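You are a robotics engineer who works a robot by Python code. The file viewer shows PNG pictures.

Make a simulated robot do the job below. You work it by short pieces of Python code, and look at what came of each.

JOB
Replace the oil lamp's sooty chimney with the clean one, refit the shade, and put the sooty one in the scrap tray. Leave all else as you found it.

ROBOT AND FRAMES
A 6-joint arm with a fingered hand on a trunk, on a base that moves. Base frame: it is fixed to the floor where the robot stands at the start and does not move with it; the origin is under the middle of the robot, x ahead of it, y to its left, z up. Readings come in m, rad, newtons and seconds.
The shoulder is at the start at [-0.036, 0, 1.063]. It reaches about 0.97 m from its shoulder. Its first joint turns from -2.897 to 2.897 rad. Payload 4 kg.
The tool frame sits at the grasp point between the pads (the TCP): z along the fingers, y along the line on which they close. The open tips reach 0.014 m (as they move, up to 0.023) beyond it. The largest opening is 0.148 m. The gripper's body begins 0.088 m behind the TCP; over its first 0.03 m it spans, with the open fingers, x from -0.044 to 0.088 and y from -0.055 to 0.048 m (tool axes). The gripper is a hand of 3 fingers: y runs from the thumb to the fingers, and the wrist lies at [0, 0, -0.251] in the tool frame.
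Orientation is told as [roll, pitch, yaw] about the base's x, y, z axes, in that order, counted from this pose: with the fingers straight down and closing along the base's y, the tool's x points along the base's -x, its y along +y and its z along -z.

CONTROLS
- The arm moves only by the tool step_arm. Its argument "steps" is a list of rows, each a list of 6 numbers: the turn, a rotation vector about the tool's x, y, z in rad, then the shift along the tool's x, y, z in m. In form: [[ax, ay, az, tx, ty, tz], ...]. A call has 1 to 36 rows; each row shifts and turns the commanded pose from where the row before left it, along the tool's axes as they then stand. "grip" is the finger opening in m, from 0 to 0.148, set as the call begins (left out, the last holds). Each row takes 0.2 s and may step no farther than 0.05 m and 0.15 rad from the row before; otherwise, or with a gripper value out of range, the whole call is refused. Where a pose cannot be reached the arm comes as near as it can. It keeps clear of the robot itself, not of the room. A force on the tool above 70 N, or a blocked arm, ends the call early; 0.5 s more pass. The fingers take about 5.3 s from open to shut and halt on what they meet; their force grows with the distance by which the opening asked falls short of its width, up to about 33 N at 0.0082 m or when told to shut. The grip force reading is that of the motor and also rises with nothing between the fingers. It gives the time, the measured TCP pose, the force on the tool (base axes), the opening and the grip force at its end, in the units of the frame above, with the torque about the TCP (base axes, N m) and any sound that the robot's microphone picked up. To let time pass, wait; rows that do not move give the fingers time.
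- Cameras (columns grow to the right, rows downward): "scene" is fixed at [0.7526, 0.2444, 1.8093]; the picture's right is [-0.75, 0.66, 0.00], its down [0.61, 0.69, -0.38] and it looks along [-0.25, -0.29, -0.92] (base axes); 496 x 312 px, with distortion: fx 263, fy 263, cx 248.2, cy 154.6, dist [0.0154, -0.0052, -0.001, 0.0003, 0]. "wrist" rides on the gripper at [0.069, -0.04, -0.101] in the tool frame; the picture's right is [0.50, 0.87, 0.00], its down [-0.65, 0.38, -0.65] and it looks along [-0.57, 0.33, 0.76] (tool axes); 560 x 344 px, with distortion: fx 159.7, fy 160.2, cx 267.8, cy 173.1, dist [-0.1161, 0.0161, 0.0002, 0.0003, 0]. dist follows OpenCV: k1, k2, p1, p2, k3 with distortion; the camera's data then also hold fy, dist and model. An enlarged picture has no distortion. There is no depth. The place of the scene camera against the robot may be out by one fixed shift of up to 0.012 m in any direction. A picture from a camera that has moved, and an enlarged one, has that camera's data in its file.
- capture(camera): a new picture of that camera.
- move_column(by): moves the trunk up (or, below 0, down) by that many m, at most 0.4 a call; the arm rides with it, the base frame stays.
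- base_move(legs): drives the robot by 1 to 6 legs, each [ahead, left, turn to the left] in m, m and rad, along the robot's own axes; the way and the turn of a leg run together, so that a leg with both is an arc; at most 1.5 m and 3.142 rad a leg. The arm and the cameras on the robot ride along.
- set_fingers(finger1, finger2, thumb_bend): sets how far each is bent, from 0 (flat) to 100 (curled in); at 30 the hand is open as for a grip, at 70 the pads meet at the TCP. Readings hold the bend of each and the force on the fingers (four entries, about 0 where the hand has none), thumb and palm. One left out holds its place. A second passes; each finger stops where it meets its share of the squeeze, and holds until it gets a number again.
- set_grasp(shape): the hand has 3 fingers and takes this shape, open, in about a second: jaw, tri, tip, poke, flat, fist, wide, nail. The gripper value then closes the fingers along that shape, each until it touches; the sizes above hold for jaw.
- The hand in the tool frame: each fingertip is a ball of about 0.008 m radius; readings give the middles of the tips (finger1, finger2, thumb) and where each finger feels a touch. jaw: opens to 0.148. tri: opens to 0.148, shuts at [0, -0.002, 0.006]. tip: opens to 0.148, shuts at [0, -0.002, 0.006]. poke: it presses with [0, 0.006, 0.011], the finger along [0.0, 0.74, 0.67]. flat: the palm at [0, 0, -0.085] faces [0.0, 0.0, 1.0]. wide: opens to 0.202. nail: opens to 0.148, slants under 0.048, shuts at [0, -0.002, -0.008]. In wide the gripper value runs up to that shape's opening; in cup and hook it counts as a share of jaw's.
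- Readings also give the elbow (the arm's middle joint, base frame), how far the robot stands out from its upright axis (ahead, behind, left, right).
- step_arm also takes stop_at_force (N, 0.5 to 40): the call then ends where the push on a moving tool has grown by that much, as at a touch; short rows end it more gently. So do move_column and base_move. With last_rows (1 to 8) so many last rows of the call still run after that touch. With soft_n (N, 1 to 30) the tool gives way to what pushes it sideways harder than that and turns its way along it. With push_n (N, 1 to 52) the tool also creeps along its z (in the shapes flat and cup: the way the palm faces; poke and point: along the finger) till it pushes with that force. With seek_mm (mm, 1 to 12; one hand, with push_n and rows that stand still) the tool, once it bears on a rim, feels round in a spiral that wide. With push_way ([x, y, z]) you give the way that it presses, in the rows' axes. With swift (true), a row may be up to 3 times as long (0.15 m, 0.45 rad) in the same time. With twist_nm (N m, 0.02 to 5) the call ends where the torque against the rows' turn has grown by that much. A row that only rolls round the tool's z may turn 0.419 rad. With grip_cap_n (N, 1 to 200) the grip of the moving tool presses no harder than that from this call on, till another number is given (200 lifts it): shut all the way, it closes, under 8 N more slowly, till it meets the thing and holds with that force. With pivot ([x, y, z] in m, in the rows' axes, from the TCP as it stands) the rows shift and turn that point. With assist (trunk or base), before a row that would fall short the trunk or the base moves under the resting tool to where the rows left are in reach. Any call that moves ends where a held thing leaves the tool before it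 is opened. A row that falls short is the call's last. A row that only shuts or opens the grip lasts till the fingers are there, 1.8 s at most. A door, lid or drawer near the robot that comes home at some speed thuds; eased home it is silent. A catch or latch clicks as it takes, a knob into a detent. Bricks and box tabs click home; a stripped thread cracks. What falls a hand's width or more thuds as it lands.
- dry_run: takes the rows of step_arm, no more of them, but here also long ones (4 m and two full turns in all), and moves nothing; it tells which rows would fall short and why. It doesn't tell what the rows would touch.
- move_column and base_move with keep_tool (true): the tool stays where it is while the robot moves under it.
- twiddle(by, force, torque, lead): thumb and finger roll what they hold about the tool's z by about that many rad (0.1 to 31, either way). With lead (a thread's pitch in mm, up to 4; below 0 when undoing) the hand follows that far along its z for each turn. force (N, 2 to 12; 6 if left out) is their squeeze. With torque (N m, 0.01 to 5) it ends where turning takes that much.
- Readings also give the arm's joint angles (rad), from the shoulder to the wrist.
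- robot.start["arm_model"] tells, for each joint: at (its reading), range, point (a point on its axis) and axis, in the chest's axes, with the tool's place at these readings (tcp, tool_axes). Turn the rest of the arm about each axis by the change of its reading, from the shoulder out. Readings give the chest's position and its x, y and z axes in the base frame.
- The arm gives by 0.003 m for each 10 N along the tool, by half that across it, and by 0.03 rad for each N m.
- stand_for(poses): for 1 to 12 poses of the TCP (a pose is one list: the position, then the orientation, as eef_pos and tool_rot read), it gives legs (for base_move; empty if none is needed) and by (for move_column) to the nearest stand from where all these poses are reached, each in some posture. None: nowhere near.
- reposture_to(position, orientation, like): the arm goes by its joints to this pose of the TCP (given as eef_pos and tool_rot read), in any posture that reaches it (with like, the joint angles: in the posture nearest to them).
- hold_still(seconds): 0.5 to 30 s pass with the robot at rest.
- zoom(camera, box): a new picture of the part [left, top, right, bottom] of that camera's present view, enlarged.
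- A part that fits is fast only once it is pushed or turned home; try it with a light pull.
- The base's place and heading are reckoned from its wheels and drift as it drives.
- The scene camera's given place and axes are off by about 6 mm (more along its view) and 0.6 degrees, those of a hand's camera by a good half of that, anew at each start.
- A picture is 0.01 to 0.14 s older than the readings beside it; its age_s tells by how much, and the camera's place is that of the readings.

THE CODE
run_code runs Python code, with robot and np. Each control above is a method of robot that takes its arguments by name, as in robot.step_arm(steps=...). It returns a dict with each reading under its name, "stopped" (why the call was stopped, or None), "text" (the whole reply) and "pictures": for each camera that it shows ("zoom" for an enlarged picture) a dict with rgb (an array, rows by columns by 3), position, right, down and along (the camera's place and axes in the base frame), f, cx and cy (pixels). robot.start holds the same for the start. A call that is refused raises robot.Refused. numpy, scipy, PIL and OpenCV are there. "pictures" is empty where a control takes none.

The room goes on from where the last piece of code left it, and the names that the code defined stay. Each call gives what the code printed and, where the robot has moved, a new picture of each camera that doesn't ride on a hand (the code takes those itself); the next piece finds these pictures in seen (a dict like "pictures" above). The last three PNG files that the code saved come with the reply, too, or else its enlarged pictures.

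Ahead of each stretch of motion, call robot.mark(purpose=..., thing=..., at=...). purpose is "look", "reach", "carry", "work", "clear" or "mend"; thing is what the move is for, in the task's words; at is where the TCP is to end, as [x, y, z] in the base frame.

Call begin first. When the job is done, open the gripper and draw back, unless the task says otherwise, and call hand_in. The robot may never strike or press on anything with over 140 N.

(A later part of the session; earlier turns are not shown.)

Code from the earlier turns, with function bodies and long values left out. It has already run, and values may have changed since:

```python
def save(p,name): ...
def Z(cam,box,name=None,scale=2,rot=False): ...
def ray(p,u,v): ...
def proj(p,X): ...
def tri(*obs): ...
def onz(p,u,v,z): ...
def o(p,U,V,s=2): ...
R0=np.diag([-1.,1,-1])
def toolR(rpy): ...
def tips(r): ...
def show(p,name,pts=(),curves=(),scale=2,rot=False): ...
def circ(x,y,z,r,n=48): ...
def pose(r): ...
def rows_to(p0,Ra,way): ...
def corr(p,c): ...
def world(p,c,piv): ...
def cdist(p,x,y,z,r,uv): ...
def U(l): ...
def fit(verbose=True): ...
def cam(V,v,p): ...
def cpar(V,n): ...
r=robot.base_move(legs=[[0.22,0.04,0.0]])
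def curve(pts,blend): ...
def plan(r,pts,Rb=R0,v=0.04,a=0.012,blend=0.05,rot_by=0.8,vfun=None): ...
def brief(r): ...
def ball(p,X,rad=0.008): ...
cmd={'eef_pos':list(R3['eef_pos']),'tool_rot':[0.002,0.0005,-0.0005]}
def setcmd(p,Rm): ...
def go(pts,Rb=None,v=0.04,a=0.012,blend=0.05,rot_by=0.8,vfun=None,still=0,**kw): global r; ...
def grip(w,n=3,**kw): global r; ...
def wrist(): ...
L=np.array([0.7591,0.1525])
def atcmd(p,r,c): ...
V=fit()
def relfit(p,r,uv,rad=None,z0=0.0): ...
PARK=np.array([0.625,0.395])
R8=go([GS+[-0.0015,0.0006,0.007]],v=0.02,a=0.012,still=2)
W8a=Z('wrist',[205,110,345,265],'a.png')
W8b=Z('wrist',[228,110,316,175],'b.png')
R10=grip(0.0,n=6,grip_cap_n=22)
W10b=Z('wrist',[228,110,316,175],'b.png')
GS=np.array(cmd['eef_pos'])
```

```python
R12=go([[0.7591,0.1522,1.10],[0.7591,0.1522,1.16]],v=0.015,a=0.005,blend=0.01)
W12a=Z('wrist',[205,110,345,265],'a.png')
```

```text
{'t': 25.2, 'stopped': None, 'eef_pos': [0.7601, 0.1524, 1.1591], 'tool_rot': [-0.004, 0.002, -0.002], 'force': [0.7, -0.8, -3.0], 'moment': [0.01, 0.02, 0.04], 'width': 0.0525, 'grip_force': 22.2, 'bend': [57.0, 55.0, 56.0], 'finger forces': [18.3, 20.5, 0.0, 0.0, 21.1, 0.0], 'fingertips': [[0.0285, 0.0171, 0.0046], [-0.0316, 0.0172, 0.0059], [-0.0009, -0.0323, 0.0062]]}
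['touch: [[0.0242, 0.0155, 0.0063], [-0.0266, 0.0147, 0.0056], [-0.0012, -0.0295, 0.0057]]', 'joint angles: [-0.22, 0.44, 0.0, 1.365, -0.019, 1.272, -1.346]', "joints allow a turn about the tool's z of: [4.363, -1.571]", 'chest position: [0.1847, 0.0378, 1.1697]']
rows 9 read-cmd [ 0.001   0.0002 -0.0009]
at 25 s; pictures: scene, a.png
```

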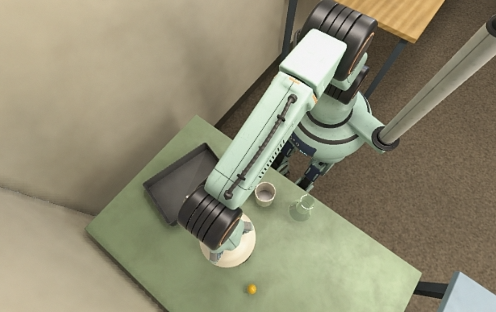

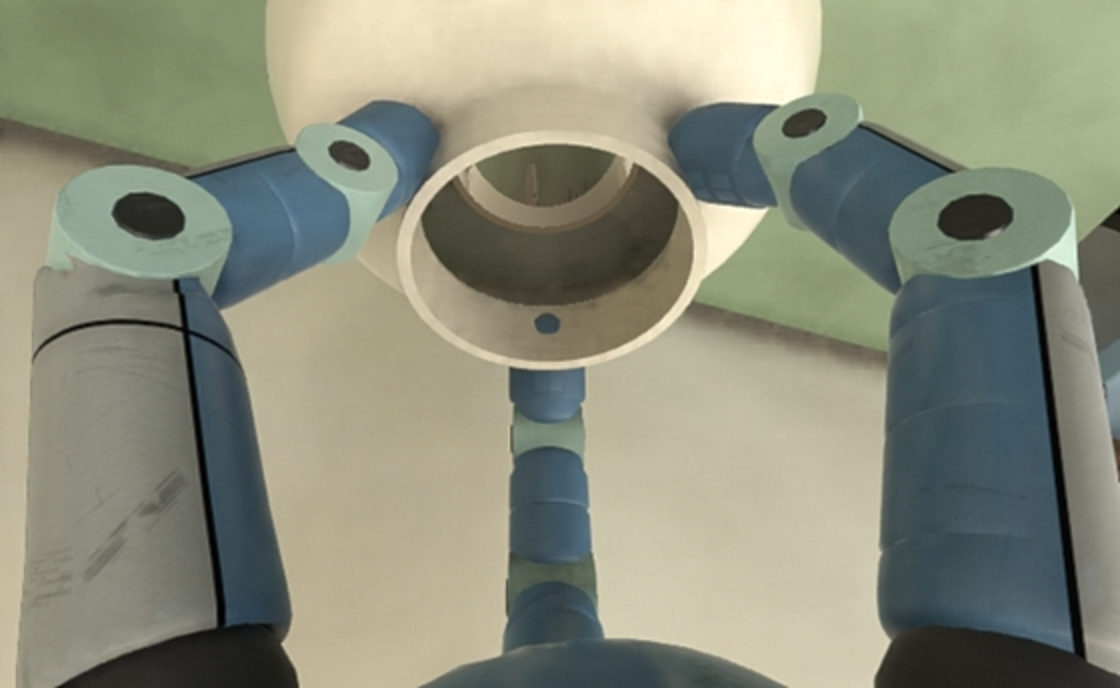

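```python
pts=[[0.7591,0.1522,1.315],[*PARK,1.315],[*PARK,0.935]]
rows,way=plan(cmd,pts,None,0.035,0.007,[(0.025,0.05),(0.14,0.2)],vfun=lambda p:0.018 if (p[2]>1.28 and np.linalg.norm(p[:2]-L)<0.04) else 1)
print(len(rows),robot.dry_run(steps=rows)['text'])
if 'every row' in robot.dry_run(steps=rows)['text']:
    R13=go(pts,None,0.035,0.007,[(0.025,0.05),(0.14,0.2)],vfun=lambda p:0.018 if (p[2]>1.28 and np.linalg.norm(p[:2]-L)<0.04) else 1)
    if not R13['stopped']:
        R14=go([[*PARK,0.895]],v=0.004,a=0.004,stop_at_force=4.5)
W14a=Z('wrist',[205,110,345,265],'a.png'); W14=wrist(); show(W14,'b.png'); S14=Z('scene',[200,212,260,270],'c.png')
```

```text
29 every row is in reach
fingertips at the last pose, as now bent (base frame): [[0.598, 0.411, 0.929], [0.657, 0.412, 0.928], [0.625, 0.361, 0.928]]
{'t': 31.3, 'stopped': None, 'eef_pos': [0.6248, 0.3953, 0.9343], 'tool_rot': [-0.004, 0.003, -0.002], 'force': [-0.4, -0.3, -2.6], 'moment': [-0.03, -0.03, 0.02], 'width': 0.0528, 'grip_force': 22.3, 'bend': [57.0, 56.0, 56.0], 'finger forces': [19.6, 20.4, 0.1, 0.1, 21.9, 0.0], 'fingertips': [[0.028, 0.016, 0.0048], [-0.0299, 0.0176, 0.006], [-0.0002, -0.034, 0.0061]]}
['touch: [[0.025, 0.0136, 0.0059], [-0.0272, 0.0147, 0.0058], [-0.0011, -0.0291, 0.0061]]', 'joint angles: [-0.723, 0.7, 0.0, 1.648, -0.072, 0.747, -0.798]', "joints allow a turn about the tool's z of: [3.665, -2.094]", 'chest position: [0.1848, 0.0379, 1.1697]']
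rows 29 read-cmd [-0.0002  0.0003 -0.0007]
{'t': 33.7, 'stopped': "stopped in row 9: the force on the tool changed by as much as was asked; the commanded pose now lies on the row's line, as far along as the tool got", 'eef_pos': [0.6258, 0.3945, 0.9048], 'tool_rot': [-0.002, 0.002, -0.002], 'force': [0.1, 0.3, -1.5], 'moment': [0.03, -0.01, -0.01], 'width': 0.0527, 'grip_force': 21.7, 'bend': [57.0, 56.0, 56.0], 'finger forces': [19.1, 21.7, 0.0, 0.0, 22.3, 0.0], 'fingertips': [[0.028, 0.016, 0.0048], [-0.0299, 0.0177, 0.005], [-0.0002, -0.034, 0.0061]]}
['touch: [[0.0255, 0.0139, 0.0059], [-0.027, 0.0151, 0.0071], [-0.0008, -0.0297, 0.0065]]', 'joint angles: [-0.719, 0.754, 0.0, 1.649, -0.075, 0.693, -0.796]', "joints allow a turn about the tool's z of: [3.665, -2.094]", 'chest position: [0.1846, 0.0378, 1.1696]', "stopped in row 9: the force on the tool changed by as much as was asked; the commanded pose now lies on the row's line, as far along as the tool got"]
rows 11 read-cmd [0. 0. 0.]
at 34 s; pictures: scene, a.png, b.png, c.png
```

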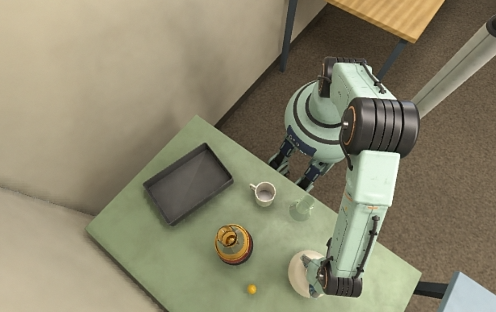

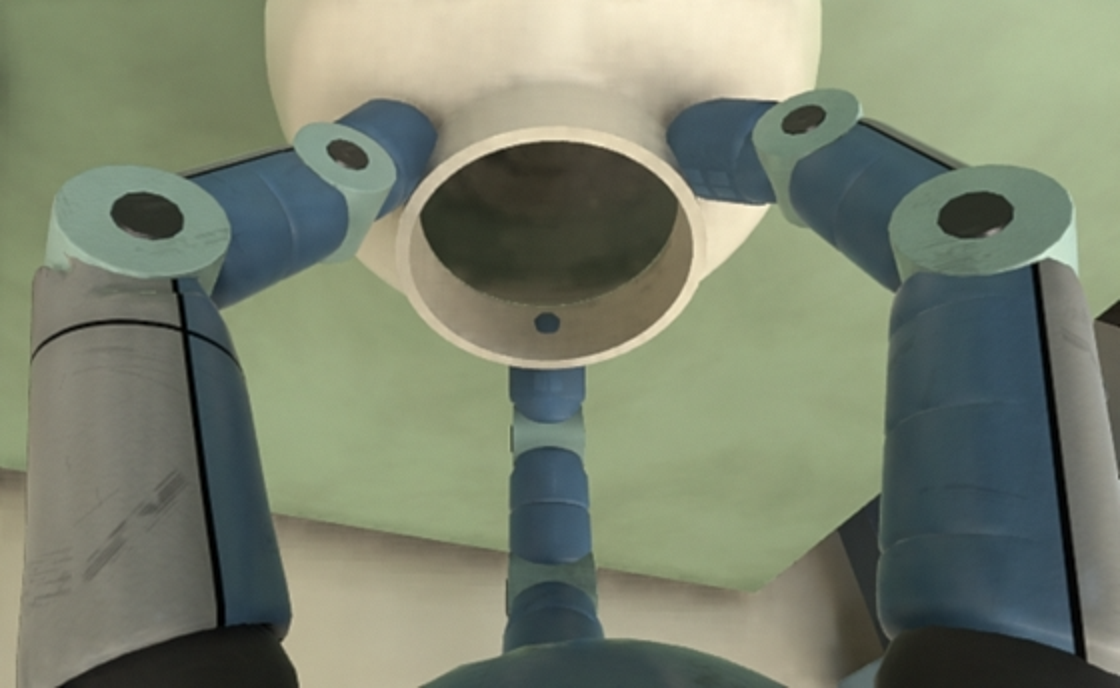

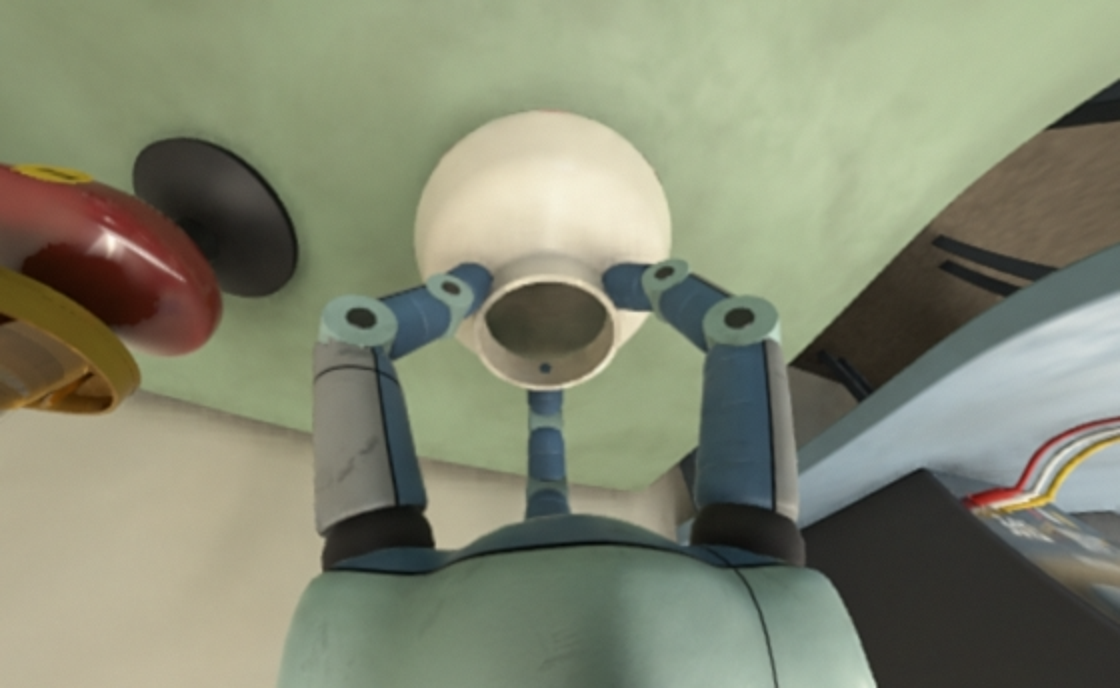

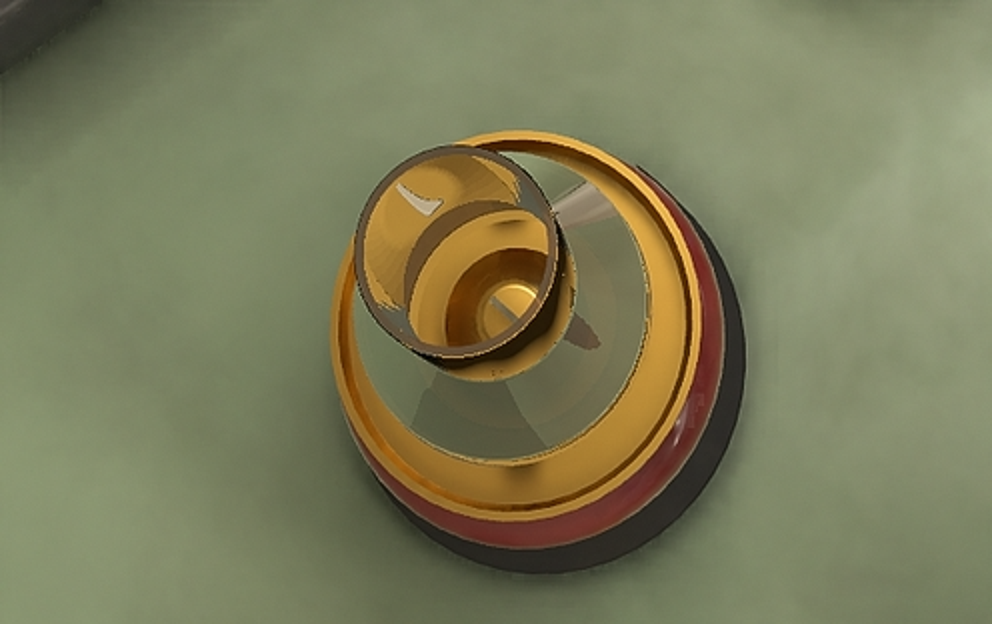

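```python
setcmd([*PARK,0.9048],R0); PS=np.array(cmd['eef_pos'])
robot.mark(purpose='clear',thing='shade',at=[0.625,0.395,0.96])
grip(0.078,n=4)
W15a=Z('wrist',[205,110,345,265]); R15=r
robot.mark(purpose='reach',thing='sooty chimney',at=[0.7595,0.1528,1.095])
R16=go([[*PARK,1.10],[0.70,0.26,1.17]],blend=[(0.13,0.12)])
W16=wrist(); show(W16,'a.png')
uv=proj(corr(W16,V['w']),[*L,0.93])[0]; print(uv)
W16a=Z('wrist',[int(uv[0]-40),int(uv[1]-38),int(uv[0]+40),int(uv[1]+38)],'b.png')
W16b=Z('wrist',[int(uv[0]-90),int(uv[1]-50),int(uv[0]+50),int(uv[1]+70)],'c.png')
```

```text
{'t': 35.5, 'stopped': None, 'eef_pos': [0.6258, 0.3945, 0.9048], 'tool_rot': [-0.004, 0.002, -0.002], 'force': [-0.4, 0.6, 0.9], 'moment': [-0.04, -0.03, 0.0], 'width': 0.0779, 'grip_force': 0.0, 'bend': [49.0, 49.0, 49.0], 'finger forces': [0.1, 0.0, 0.0, 0.0, 0.0, 0.1], 'fingertips': [[0.0408, 0.0231, 0.0061], [-0.0406, 0.0234, 0.0062], [-0.0003, -0.0472, 0.0053]]}
['mean force: [-0.21, -0.09, -0.57]', 'joint angles: [-0.719, 0.754, 0.0, 1.648, -0.075, 0.693, -0.796]', "joints allow a turn about the tool's z of: [3.665, -2.094]", 'chest position: [0.1845, 0.0377, 1.1696]']
read-cmd [ 0.0008 -0.0005  0.    ]
{'t': 38.2, 'stopped': None, 'eef_pos': [0.6992, 0.2598, 1.1735], 'tool_rot': [-0.002, 0.003, -0.002], 'force': [-0.2, -1.1, 0.9], 'moment': [0.03, -0.01, -0.02], 'width': 0.0779, 'grip_force': 0.0, 'bend': [49.0, 49.0, 49.0], 'finger forces': [0.1, 0.0, 0.0, 0.1, 0.0, 0.0], 'fingertips': [[0.0408, 0.0231, 0.0061], [-0.0406, 0.0234, 0.0062], [-0.0003, -0.0472, 0.0053]]}
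['joint angles: [-0.45, 0.375, 0.0, 1.438, -0.033, 1.271, -1.112]', "joints allow a turn about the tool's z of: [4.014, -1.745]", 'chest position: [0.1844, 0.0377, 1.1696]']
rows 12 read-cmd [-0.0008 -0.0002  0.0035]
[210.2980835   91.76753525]
at 38 s; pictures: scene, a.png, b.png, c.png
```

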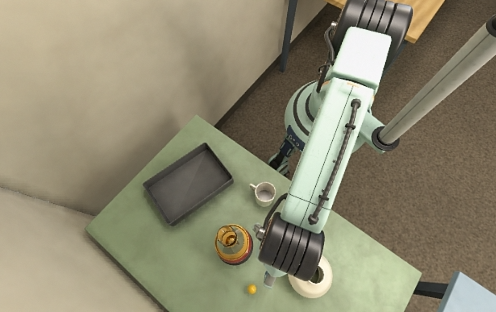

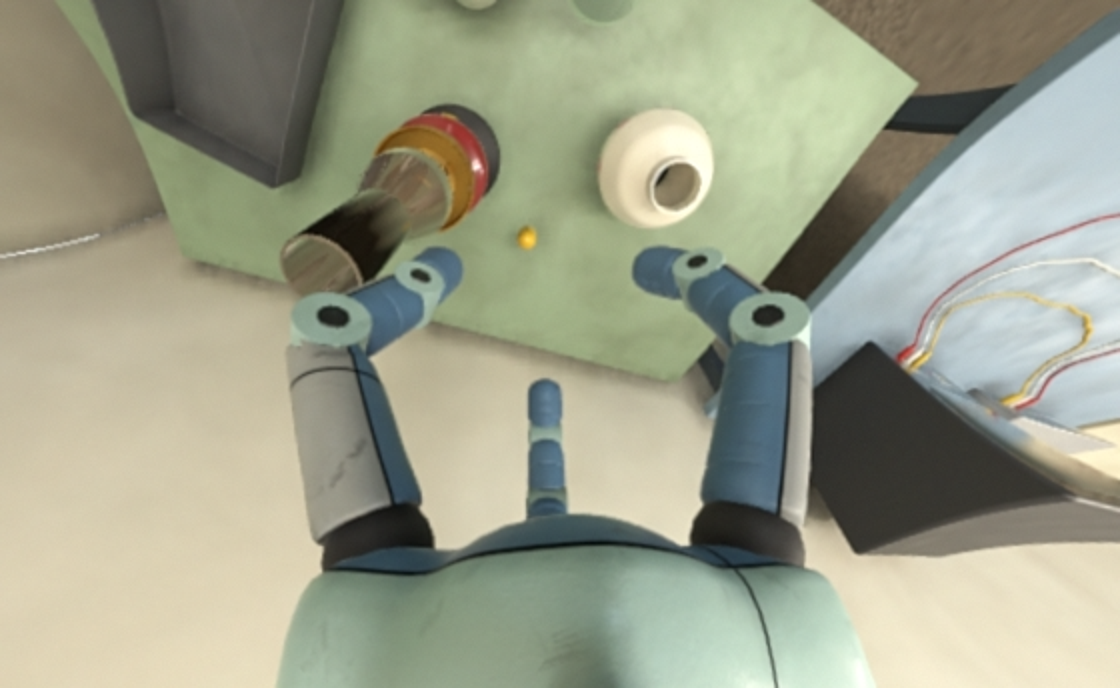

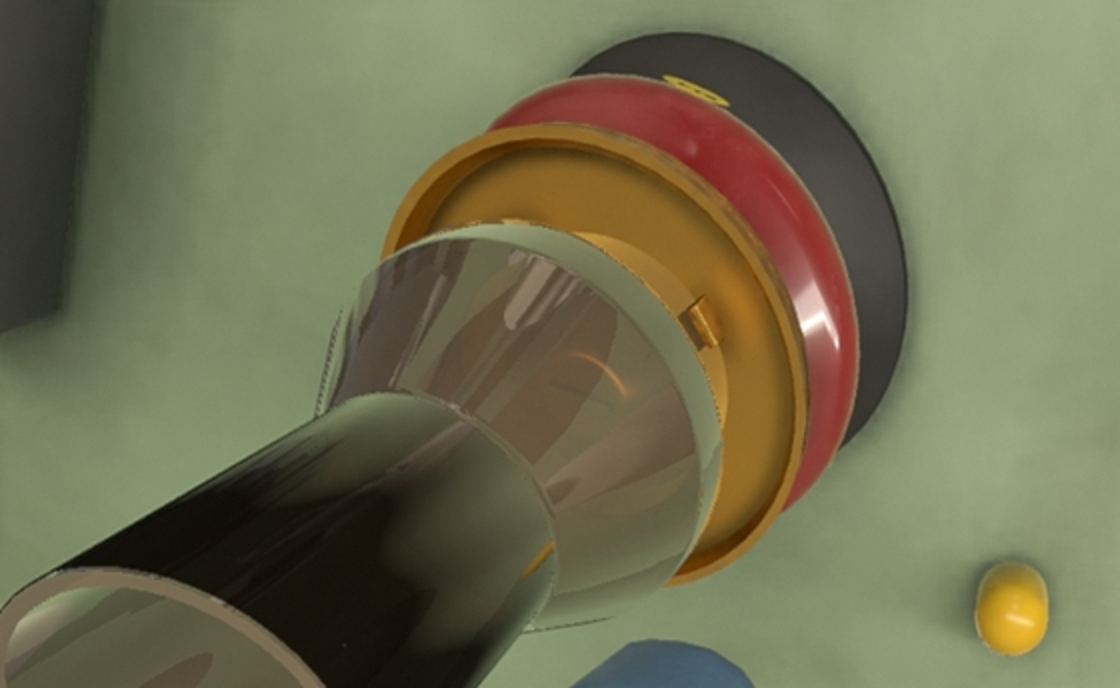

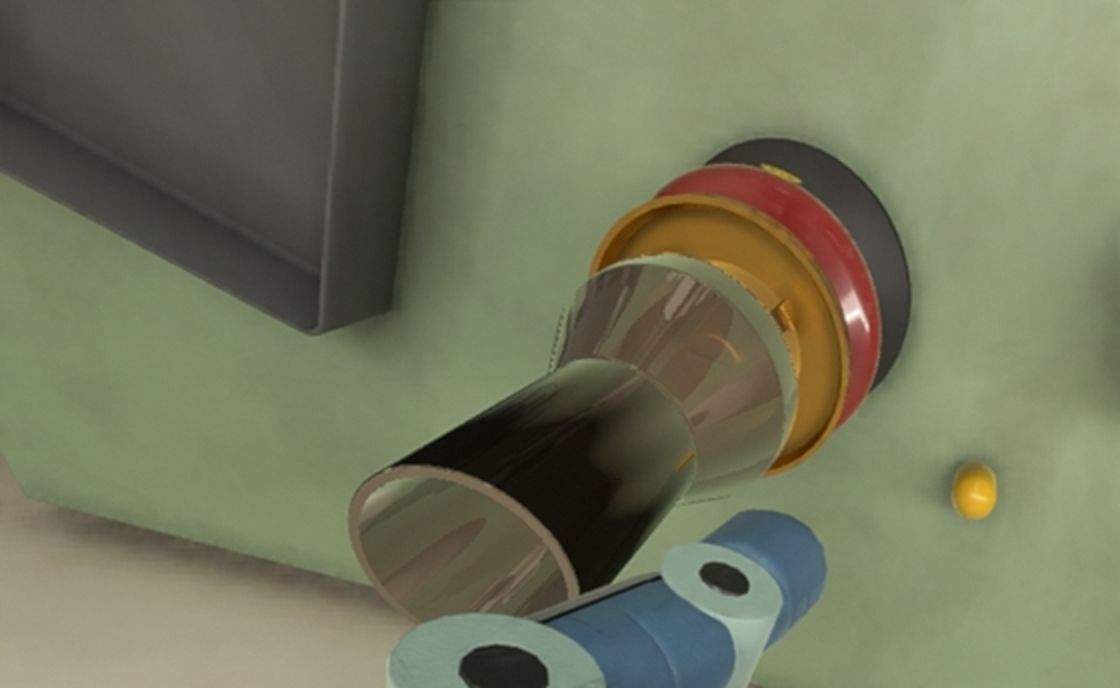

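```python
cmd['eef_pos'][2]+=0.002
R17=go([[0.7593,0.1527,1.175],[0.7593,0.1527,1.088]],v=0.025,a=0.008,blend=[(0.04,0.025)],grip=0.07)
W17a=Z('wrist',[205,110,345,265],'a.png');W17b=Z('wrist',[235,50,310,125],'b.png')
```

```text
{'t': 40.9, 'stopped': None, 'eef_pos': [0.7596, 0.1524, 1.0894], 'tool_rot': [-0.004, 0.002, -0.002], 'force': [0.2, -1.0, -0.7], 'moment': [-0.03, 0.01, -0.01], 'width': 0.0698, 'grip_force': 0.0, 'bend': [51.0, 51.0, 51.0], 'finger forces': [0.0, 0.0, 0.0, 0.0, 0.0, 0.0], 'fingertips': [[0.0377, 0.0212, 0.0063], [-0.0364, 0.022, 0.0062], [0.0001, -0.043, 0.0061]]}
['joint angles: [-0.216, 0.497, 0.0, 1.485, -0.021, 1.094, -1.344]', "joints allow a turn about the tool's z of: [4.363, -1.571]", 'chest position: [0.1845, 0.0377, 1.1696]']
rows 12 read-cmd [ 0.0003 -0.0003  0.0014]
at 41 s; pictures: scene, a.png, b.png
```

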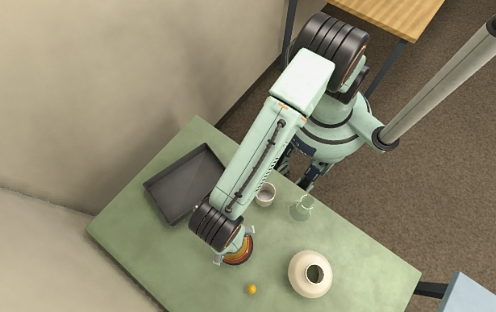

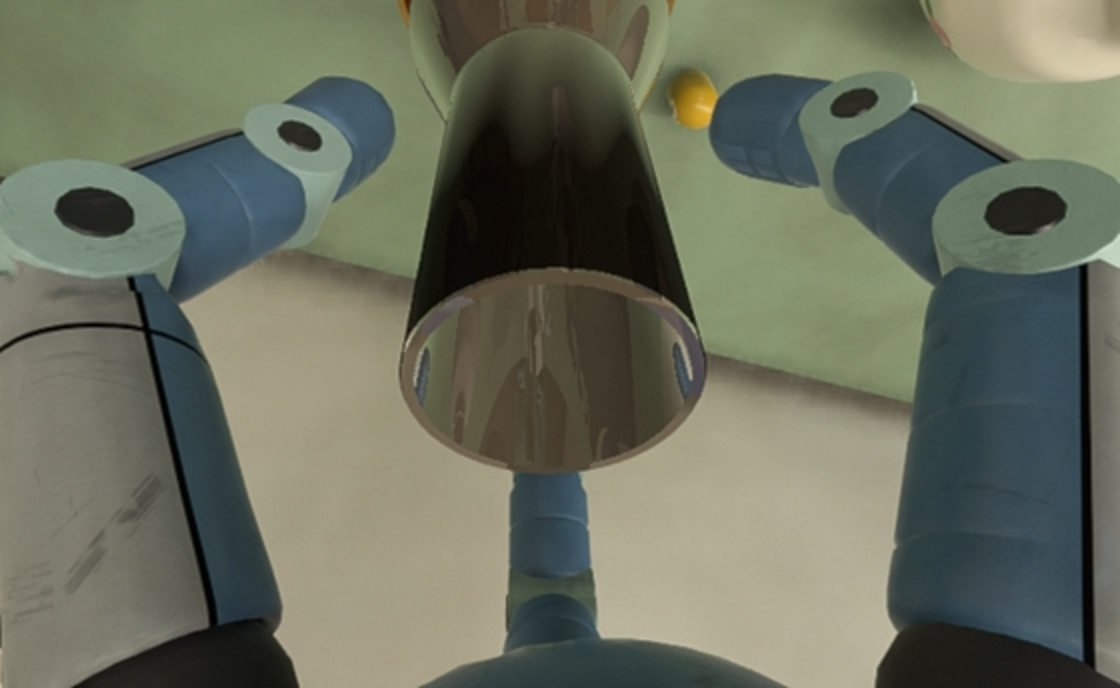

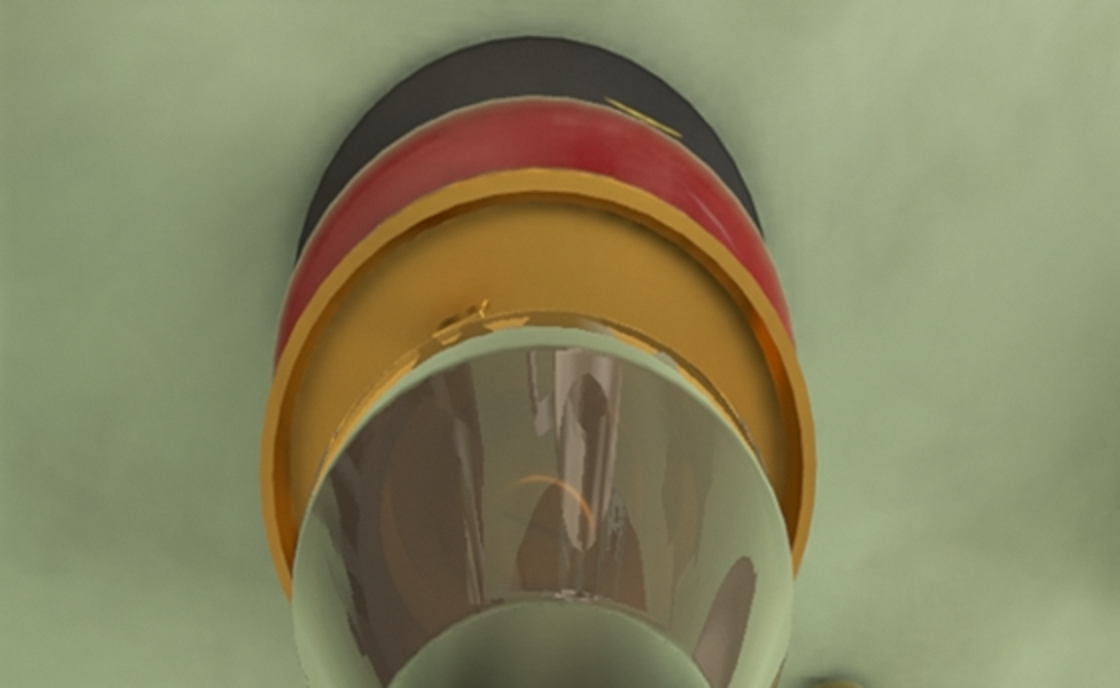

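```python
print('soot',relfit(W17a,R17,[(398,370),(555,267),(709,368),(550,474)],0.0239,0.03))
R18=grip(0.0,n=6,grip_cap_n=15)
W18a=Z('wrist',[205,110,345,265]);W18b=Z('wrist',[235,50,310,125]); GC=np.array(cmd['eef_pos'])
robot.mark(purpose='carry',thing='sooty chimney',at=[0.745,-0.147,0.94])
R19=go([GC+[0,0,0.03]],v=0.004,a=0.001,stop_at_force=7)
W19a=Z('wrist',[205,110,345,265],'a.png');W19b=Z('wrist',[235,50,310,125],'b.png'); show(W18a,'c.png')
```

```text
soot (array([0.0006, 0.0004, 0.0334]), array([-0.2,  0.2, -0.2,  0.3]))
{'t': 43.5, 'stopped': None, 'eef_pos': [0.7597, 0.1524, 1.0891], 'tool_rot': [-0.004, 0.002, -0.002], 'force': [0.4, 0.1, 0.5], 'moment': [0.05, 0.0, -0.03], 'width': 0.043, 'grip_force': 14.8, 'bend': [60.0, 59.0, 58.0], 'finger forces': [13.3, 12.5, 0.1, 0.0, 12.6, 0.0], 'fingertips': [[0.0234, 0.0134, 0.0052], [-0.0255, 0.0145, 0.0051], [-0.0003, -0.0277, 0.0053]]}
['mean force: [0.05, 0.05, 0.21]', 'touch: [[0.019, 0.0109, 0.005], [-0.0198, 0.0116, 0.0044], [-0.0007, -0.023, 0.0048]]', 'joint angles: [-0.216, 0.497, 0.0, 1.485, -0.021, 1.094, -1.344]', "joints allow a turn about the tool's z of: [4.363, -1.571]", 'chest position: [0.1846, 0.0377, 1.1696]']
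read-cmd [ 0.0004 -0.0003  0.0011]
{'t': 46.4, 'stopped': None, 'eef_pos': [0.759, 0.1519, 1.1193], 'tool_rot': [-0.004, 0.002, -0.002], 'force': [0.8, 0.1, -2.4], 'moment': [0.02, 0.0, 0.0], 'width': 0.043, 'grip_force': 14.6, 'bend': [60.0, 59.0, 58.0], 'finger forces': [13.5, 12.4, 0.0, 0.1, 12.8, 0.0], 'fingertips': [[0.0234, 0.0134, 0.0052], [-0.0255, 0.0145, 0.0051], [-0.0003, -0.0277, 0.0053]]}
['touch: [[0.0197, 0.0092, 0.0055], [-0.0201, 0.0124, 0.005], [0.0005, -0.0224, 0.0049]]', 'joint angles: [-0.216, 0.469, 0.0, 1.436, -0.021, 1.171, -1.346]', "joints allow a turn about the tool's z of: [4.363, -1.571]", 'chest position: [0.1846, 0.0377, 1.1696]']
rows 12 read-cmd [-0.0003 -0.0008  0.0013]
at 46 s; pictures: scene, a.png, b.png, c.png
```

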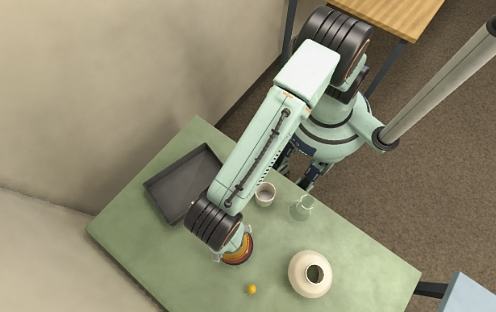

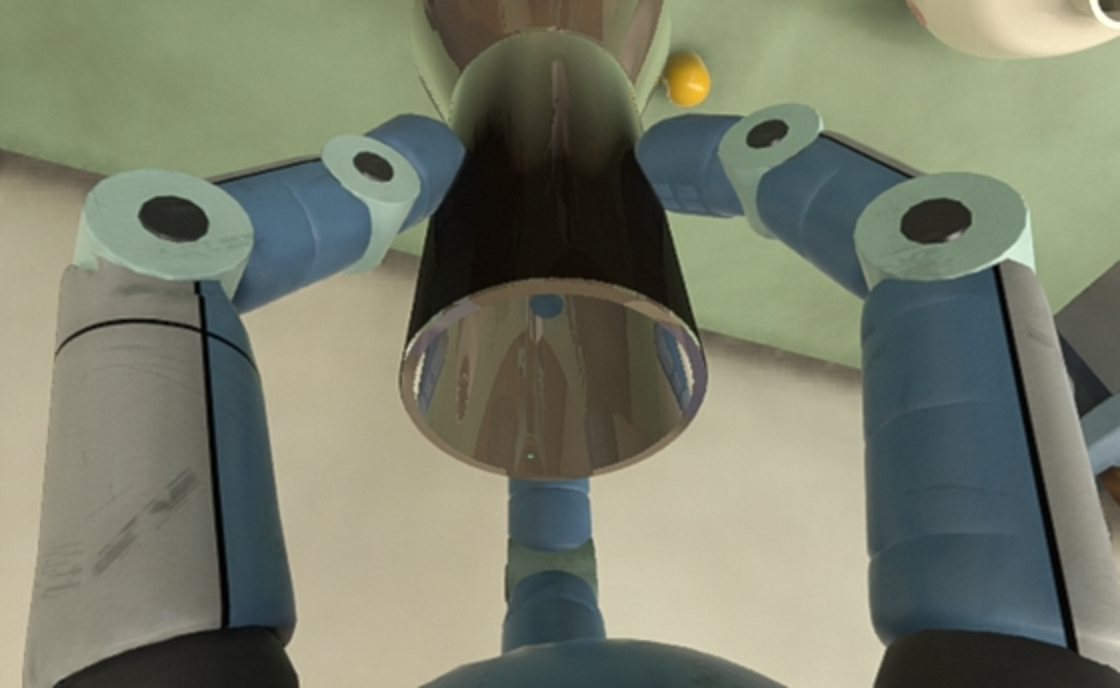

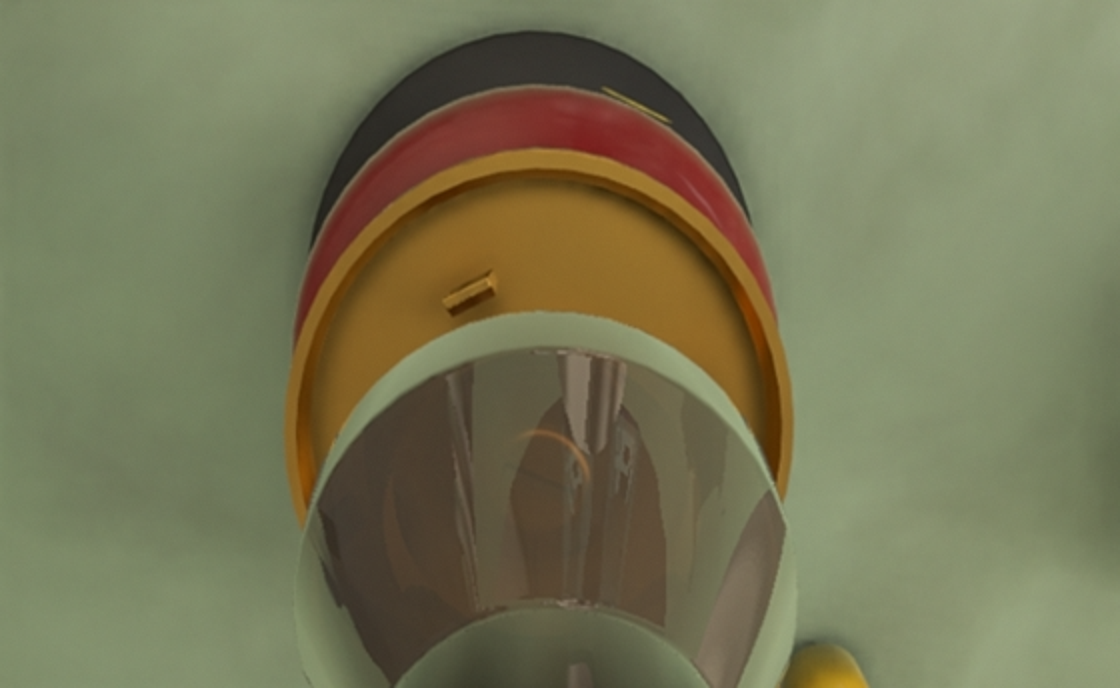

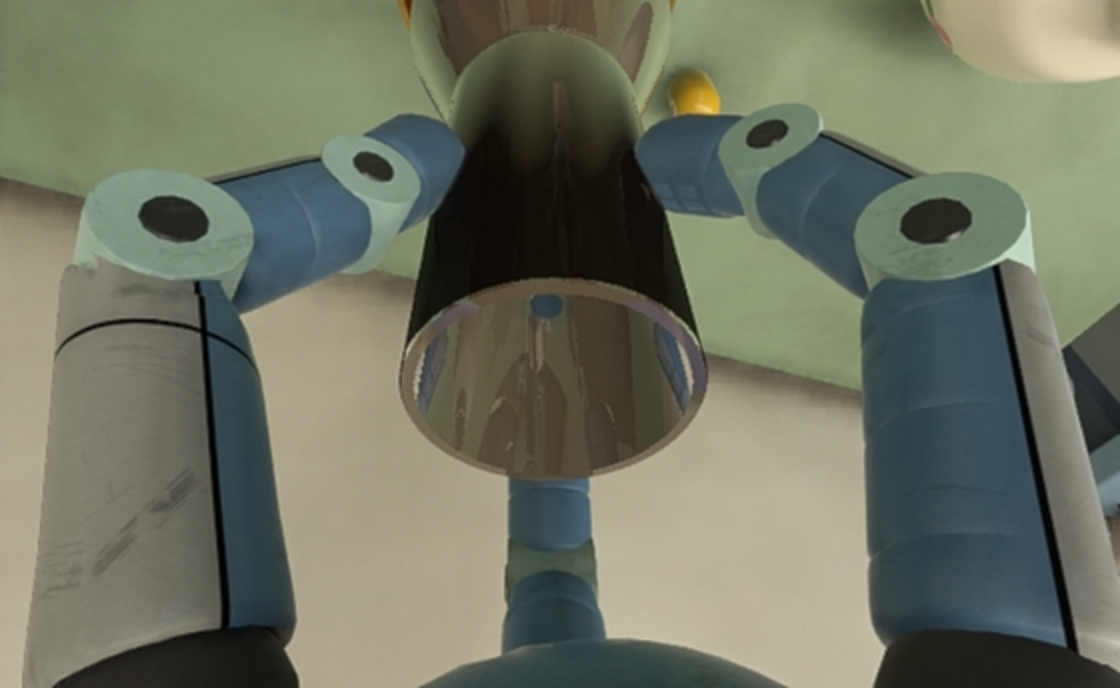

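```python
q=cam(V,'S',S14)
for z in (0.92,0.94,0.96,0.98,1.123): print(z,(proj(q,[0.760,0.1533,z])[0]+.5)*2)
print(tri((q,*U((505,309))[0]),(corr(W16a,V['w']),*U((578,392))[0])))
T=np.array([0.745,-0.147])
pts=[[GC[0],GC[1],1.205],[*T,1.205],[*T,0.958]]
R20=go(pts,None,0.035,0.007,[(0.04,0.05),(0.14,0.14)])
if not R20['stopped']:
    R21=go([[*T,0.925]],v=0.003,a=0.003,stop_at_force=3.5)
W21a=Z('wrist',[205,110,345,265],'a.png'); W21=wrist(); show(W21,'b.png'); S21=Z('scene',[200,212,260,270],'c.png')
```

```text
0.92 [519.75942103 323.25079813]
0.94 [514.91029271 317.62153275]
0.96 [509.84078012 311.73642727]
0.98 [504.53550983 305.57763494]
1.123 [457.98083097 251.5331502 ]
(array([0.7609, 0.1504, 0.9361]), [0.0011, 0.0011])
{'t': 51.3, 'stopped': None, 'eef_pos': [0.7443, -0.147, 0.9582], 'tool_rot': [-0.004, 0.003, -0.002], 'force': [-0.8, -0.8, -1.0], 'moment': [0.01, 0.0, 0.04], 'width': 0.0426, 'grip_force': 14.7, 'bend': [60.0, 59.0, 58.0], 'finger forces': [13.1, 12.3, 0.0, 0.0, 13.2, 0.1], 'fingertips': [[0.0234, 0.0134, 0.0052], [-0.0255, 0.0145, 0.0051], [-0.0003, -0.0277, 0.0053]]}
['touch: [[0.0194, 0.0097, 0.005], [-0.0207, 0.0118, 0.0056], [-0.0001, -0.0234, 0.005]]', 'joint angles: [0.333, 0.684, 0.0, 1.571, 0.024, 0.824, -1.92]', "joints allow a turn about the tool's z of: [4.887, -1.047]", 'chest position: [0.1847, 0.0377, 1.1697]']
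rows 22 read-cmd [-0.0007  0.      0.0002]
{'t': 53.7, 'stopped': "stopped in row 10: the force on the tool changed by as much as was asked; the commanded pose now lies on the row's line, as far along as the tool got", 'eef_pos': [0.7447, -0.1482, 0.9412], 'tool_rot': [-0.004, 0.002, -0.002], 'force': [-0.3, 0.6, 0.7], 'moment': [0.03, 0.0, -0.02], 'width': 0.0426, 'grip_force': 15.0, 'bend': [60.0, 59.0, 58.0], 'finger forces': [13.4, 13.0, 0.0, 0.0, 13.5, 0.0], 'fingertips': [[0.0243, 0.0137, 0.0049], [-0.0255, 0.0145, 0.0051], [-0.0003, -0.0277, 0.0053]]}
['touch: [[0.0199, 0.0098, 0.0048], [-0.02, 0.0125, 0.0047], [0.0003, -0.0228, 0.0048]]', 'joint angles: [0.333, 0.712, 0.0, 1.576, 0.024, 0.789, -1.922]', "joints allow a turn about the tool's z of: [4.887, -1.047]", 'chest position: [0.1844, 0.0378, 1.1696]', "stopped in row 10: the force on the tool changed by as much as was asked; the commanded pose now lies on the row's line, as far along as the tool got"]
rows 13 read-cmd [0. 0. 0.]
at 54 s; pictures: scene, a.png, b.png, c.png
```

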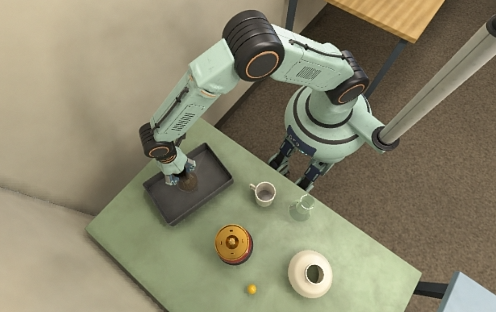

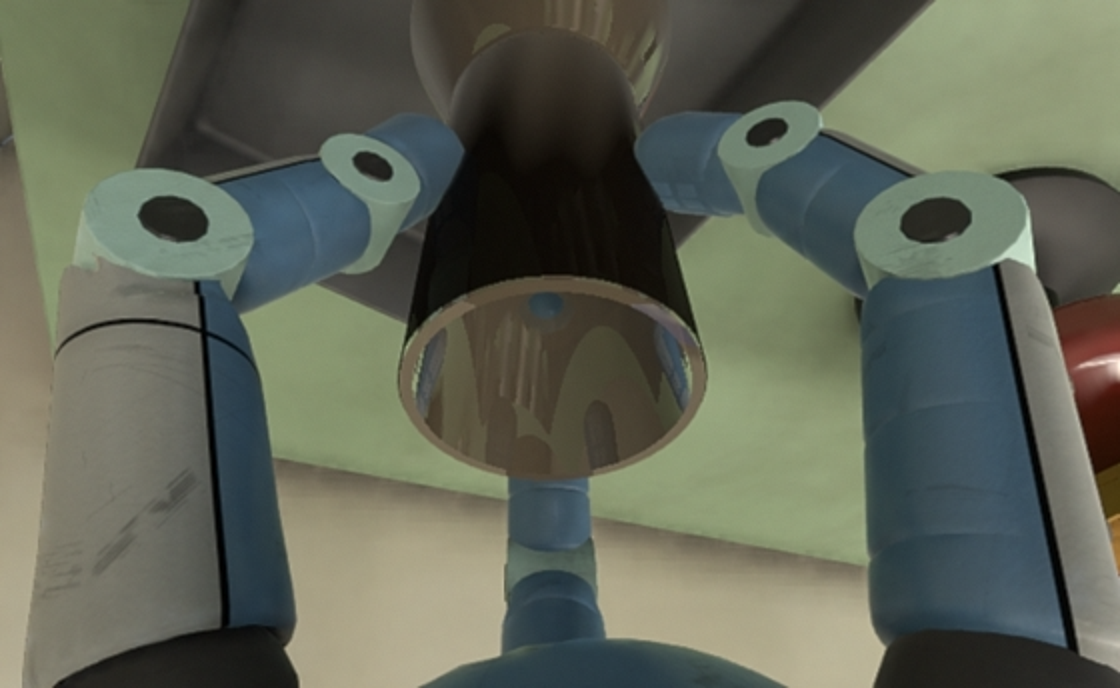

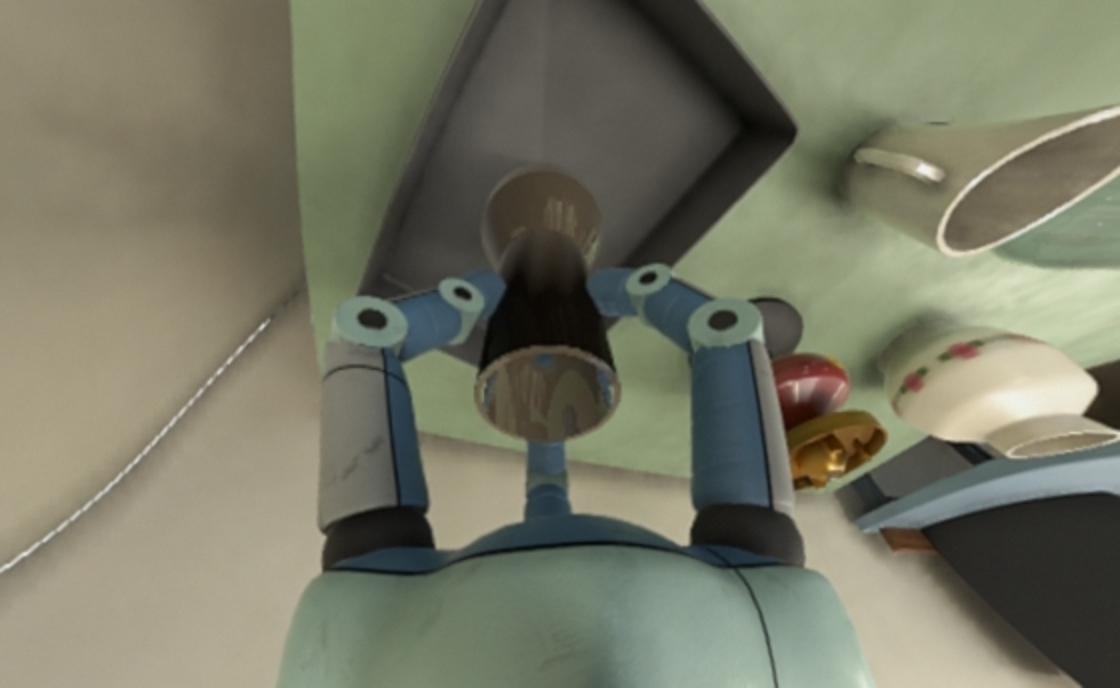

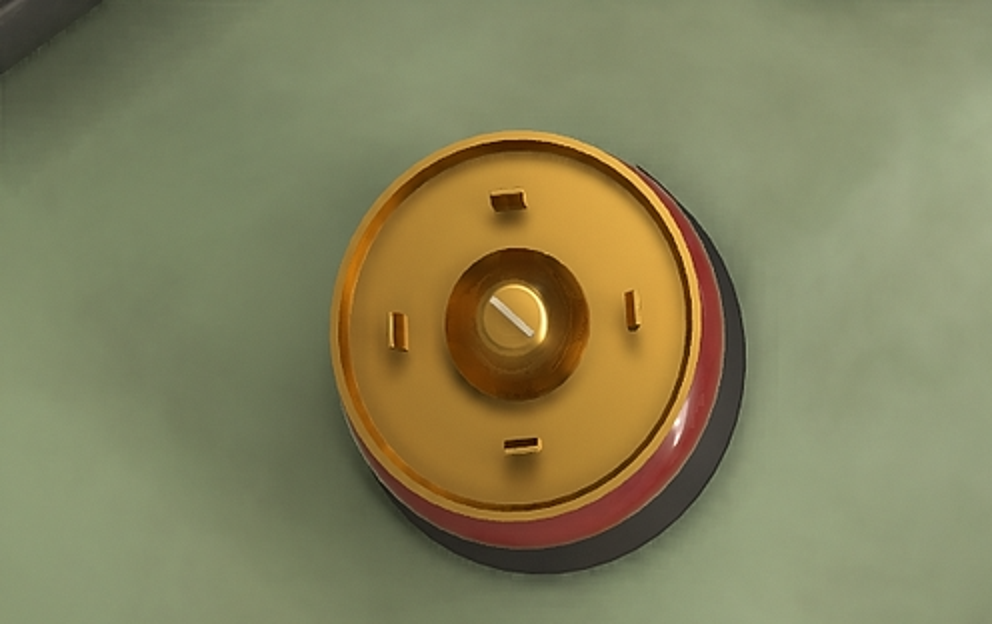

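```python
W21c=Z('wrist',[392,195,452,255],'c.png')
setcmd([*T,0.9412],R0)
robot.mark(purpose='clear',thing='sooty chimney',at=[0.745,-0.147,1.02])
grip(0.072,n=5)
K=np.array([0.4995,0.2232])
robot.mark(purpose='reach',thing='clean chimney',at=[0.4995,0.2232,0.938])
R22=go([[*T,1.07],[*K,1.07],[*K,1.005]],None,0.04,0.01,[(0.06,0.08),(0.12,0.06)])
W22=wrist(); show(W22,'b.png')
W22a=Z('wrist',[228,90,316,185]); show(corr(W22a,V['w']),'a.png',curves=[circ(*cpar(V,'clean'))])
```

```text
{'t': 55.6, 'stopped': None, 'eef_pos': [0.7449, -0.1483, 0.941], 'tool_rot': [-0.004, 0.002, -0.002], 'force': [0.6, -0.4, -0.2], 'moment': [-0.01, -0.03, 0.02], 'width': 0.0722, 'grip_force': 0.1, 'bend': [51.0, 51.0, 50.0], 'finger forces': [0.0, 0.1, 0.1, 0.1, 0.0, 0.0], 'fingertips': [[0.0385, 0.0223, 0.0057], [-0.0378, 0.0223, 0.0062], [0.0003, -0.0446, 0.0064]]}
['mean force: [-0.21, 0.06, -0.04]', 'joint angles: [0.335, 0.712, 0.0, 1.576, 0.024, 0.789, -1.922]', "joints allow a turn about the tool's z of: [4.887, -1.047]", 'chest position: [0.1845, 0.0377, 1.1696]']
read-cmd [-0.0001 -0.0013 -0.0002]
{'t': 59.8, 'stopped': None, 'eef_pos': [0.4988, 0.2223, 1.004], 'tool_rot': [-0.004, 0.002, -0.002], 'force': [0.1, -0.2, -0.4], 'moment': [-0.02, 0.02, 0.01], 'width': 0.0722, 'grip_force': 0.0, 'bend': [51.0, 51.0, 50.0], 'finger forces': [0.0, 0.0, 0.0, 0.0, 0.0, 0.1], 'fingertips': [[0.0385, 0.0223, 0.0057], [-0.0378, 0.0223, 0.0062], [0.0003, -0.0446, 0.0064]]}
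['joint angles: [-0.593, 0.166, 0.0, 2.347, -0.077, 0.576, -0.915]', "joints allow a turn about the tool's z of: [3.84, -2.094]", 'chest position: [0.1845, 0.0377, 1.1697]']
rows 19 read-cmd [-0.0007 -0.0009 -0.001 ]
at 60 s; pictures: scene, c.png, b.png, a.png
```

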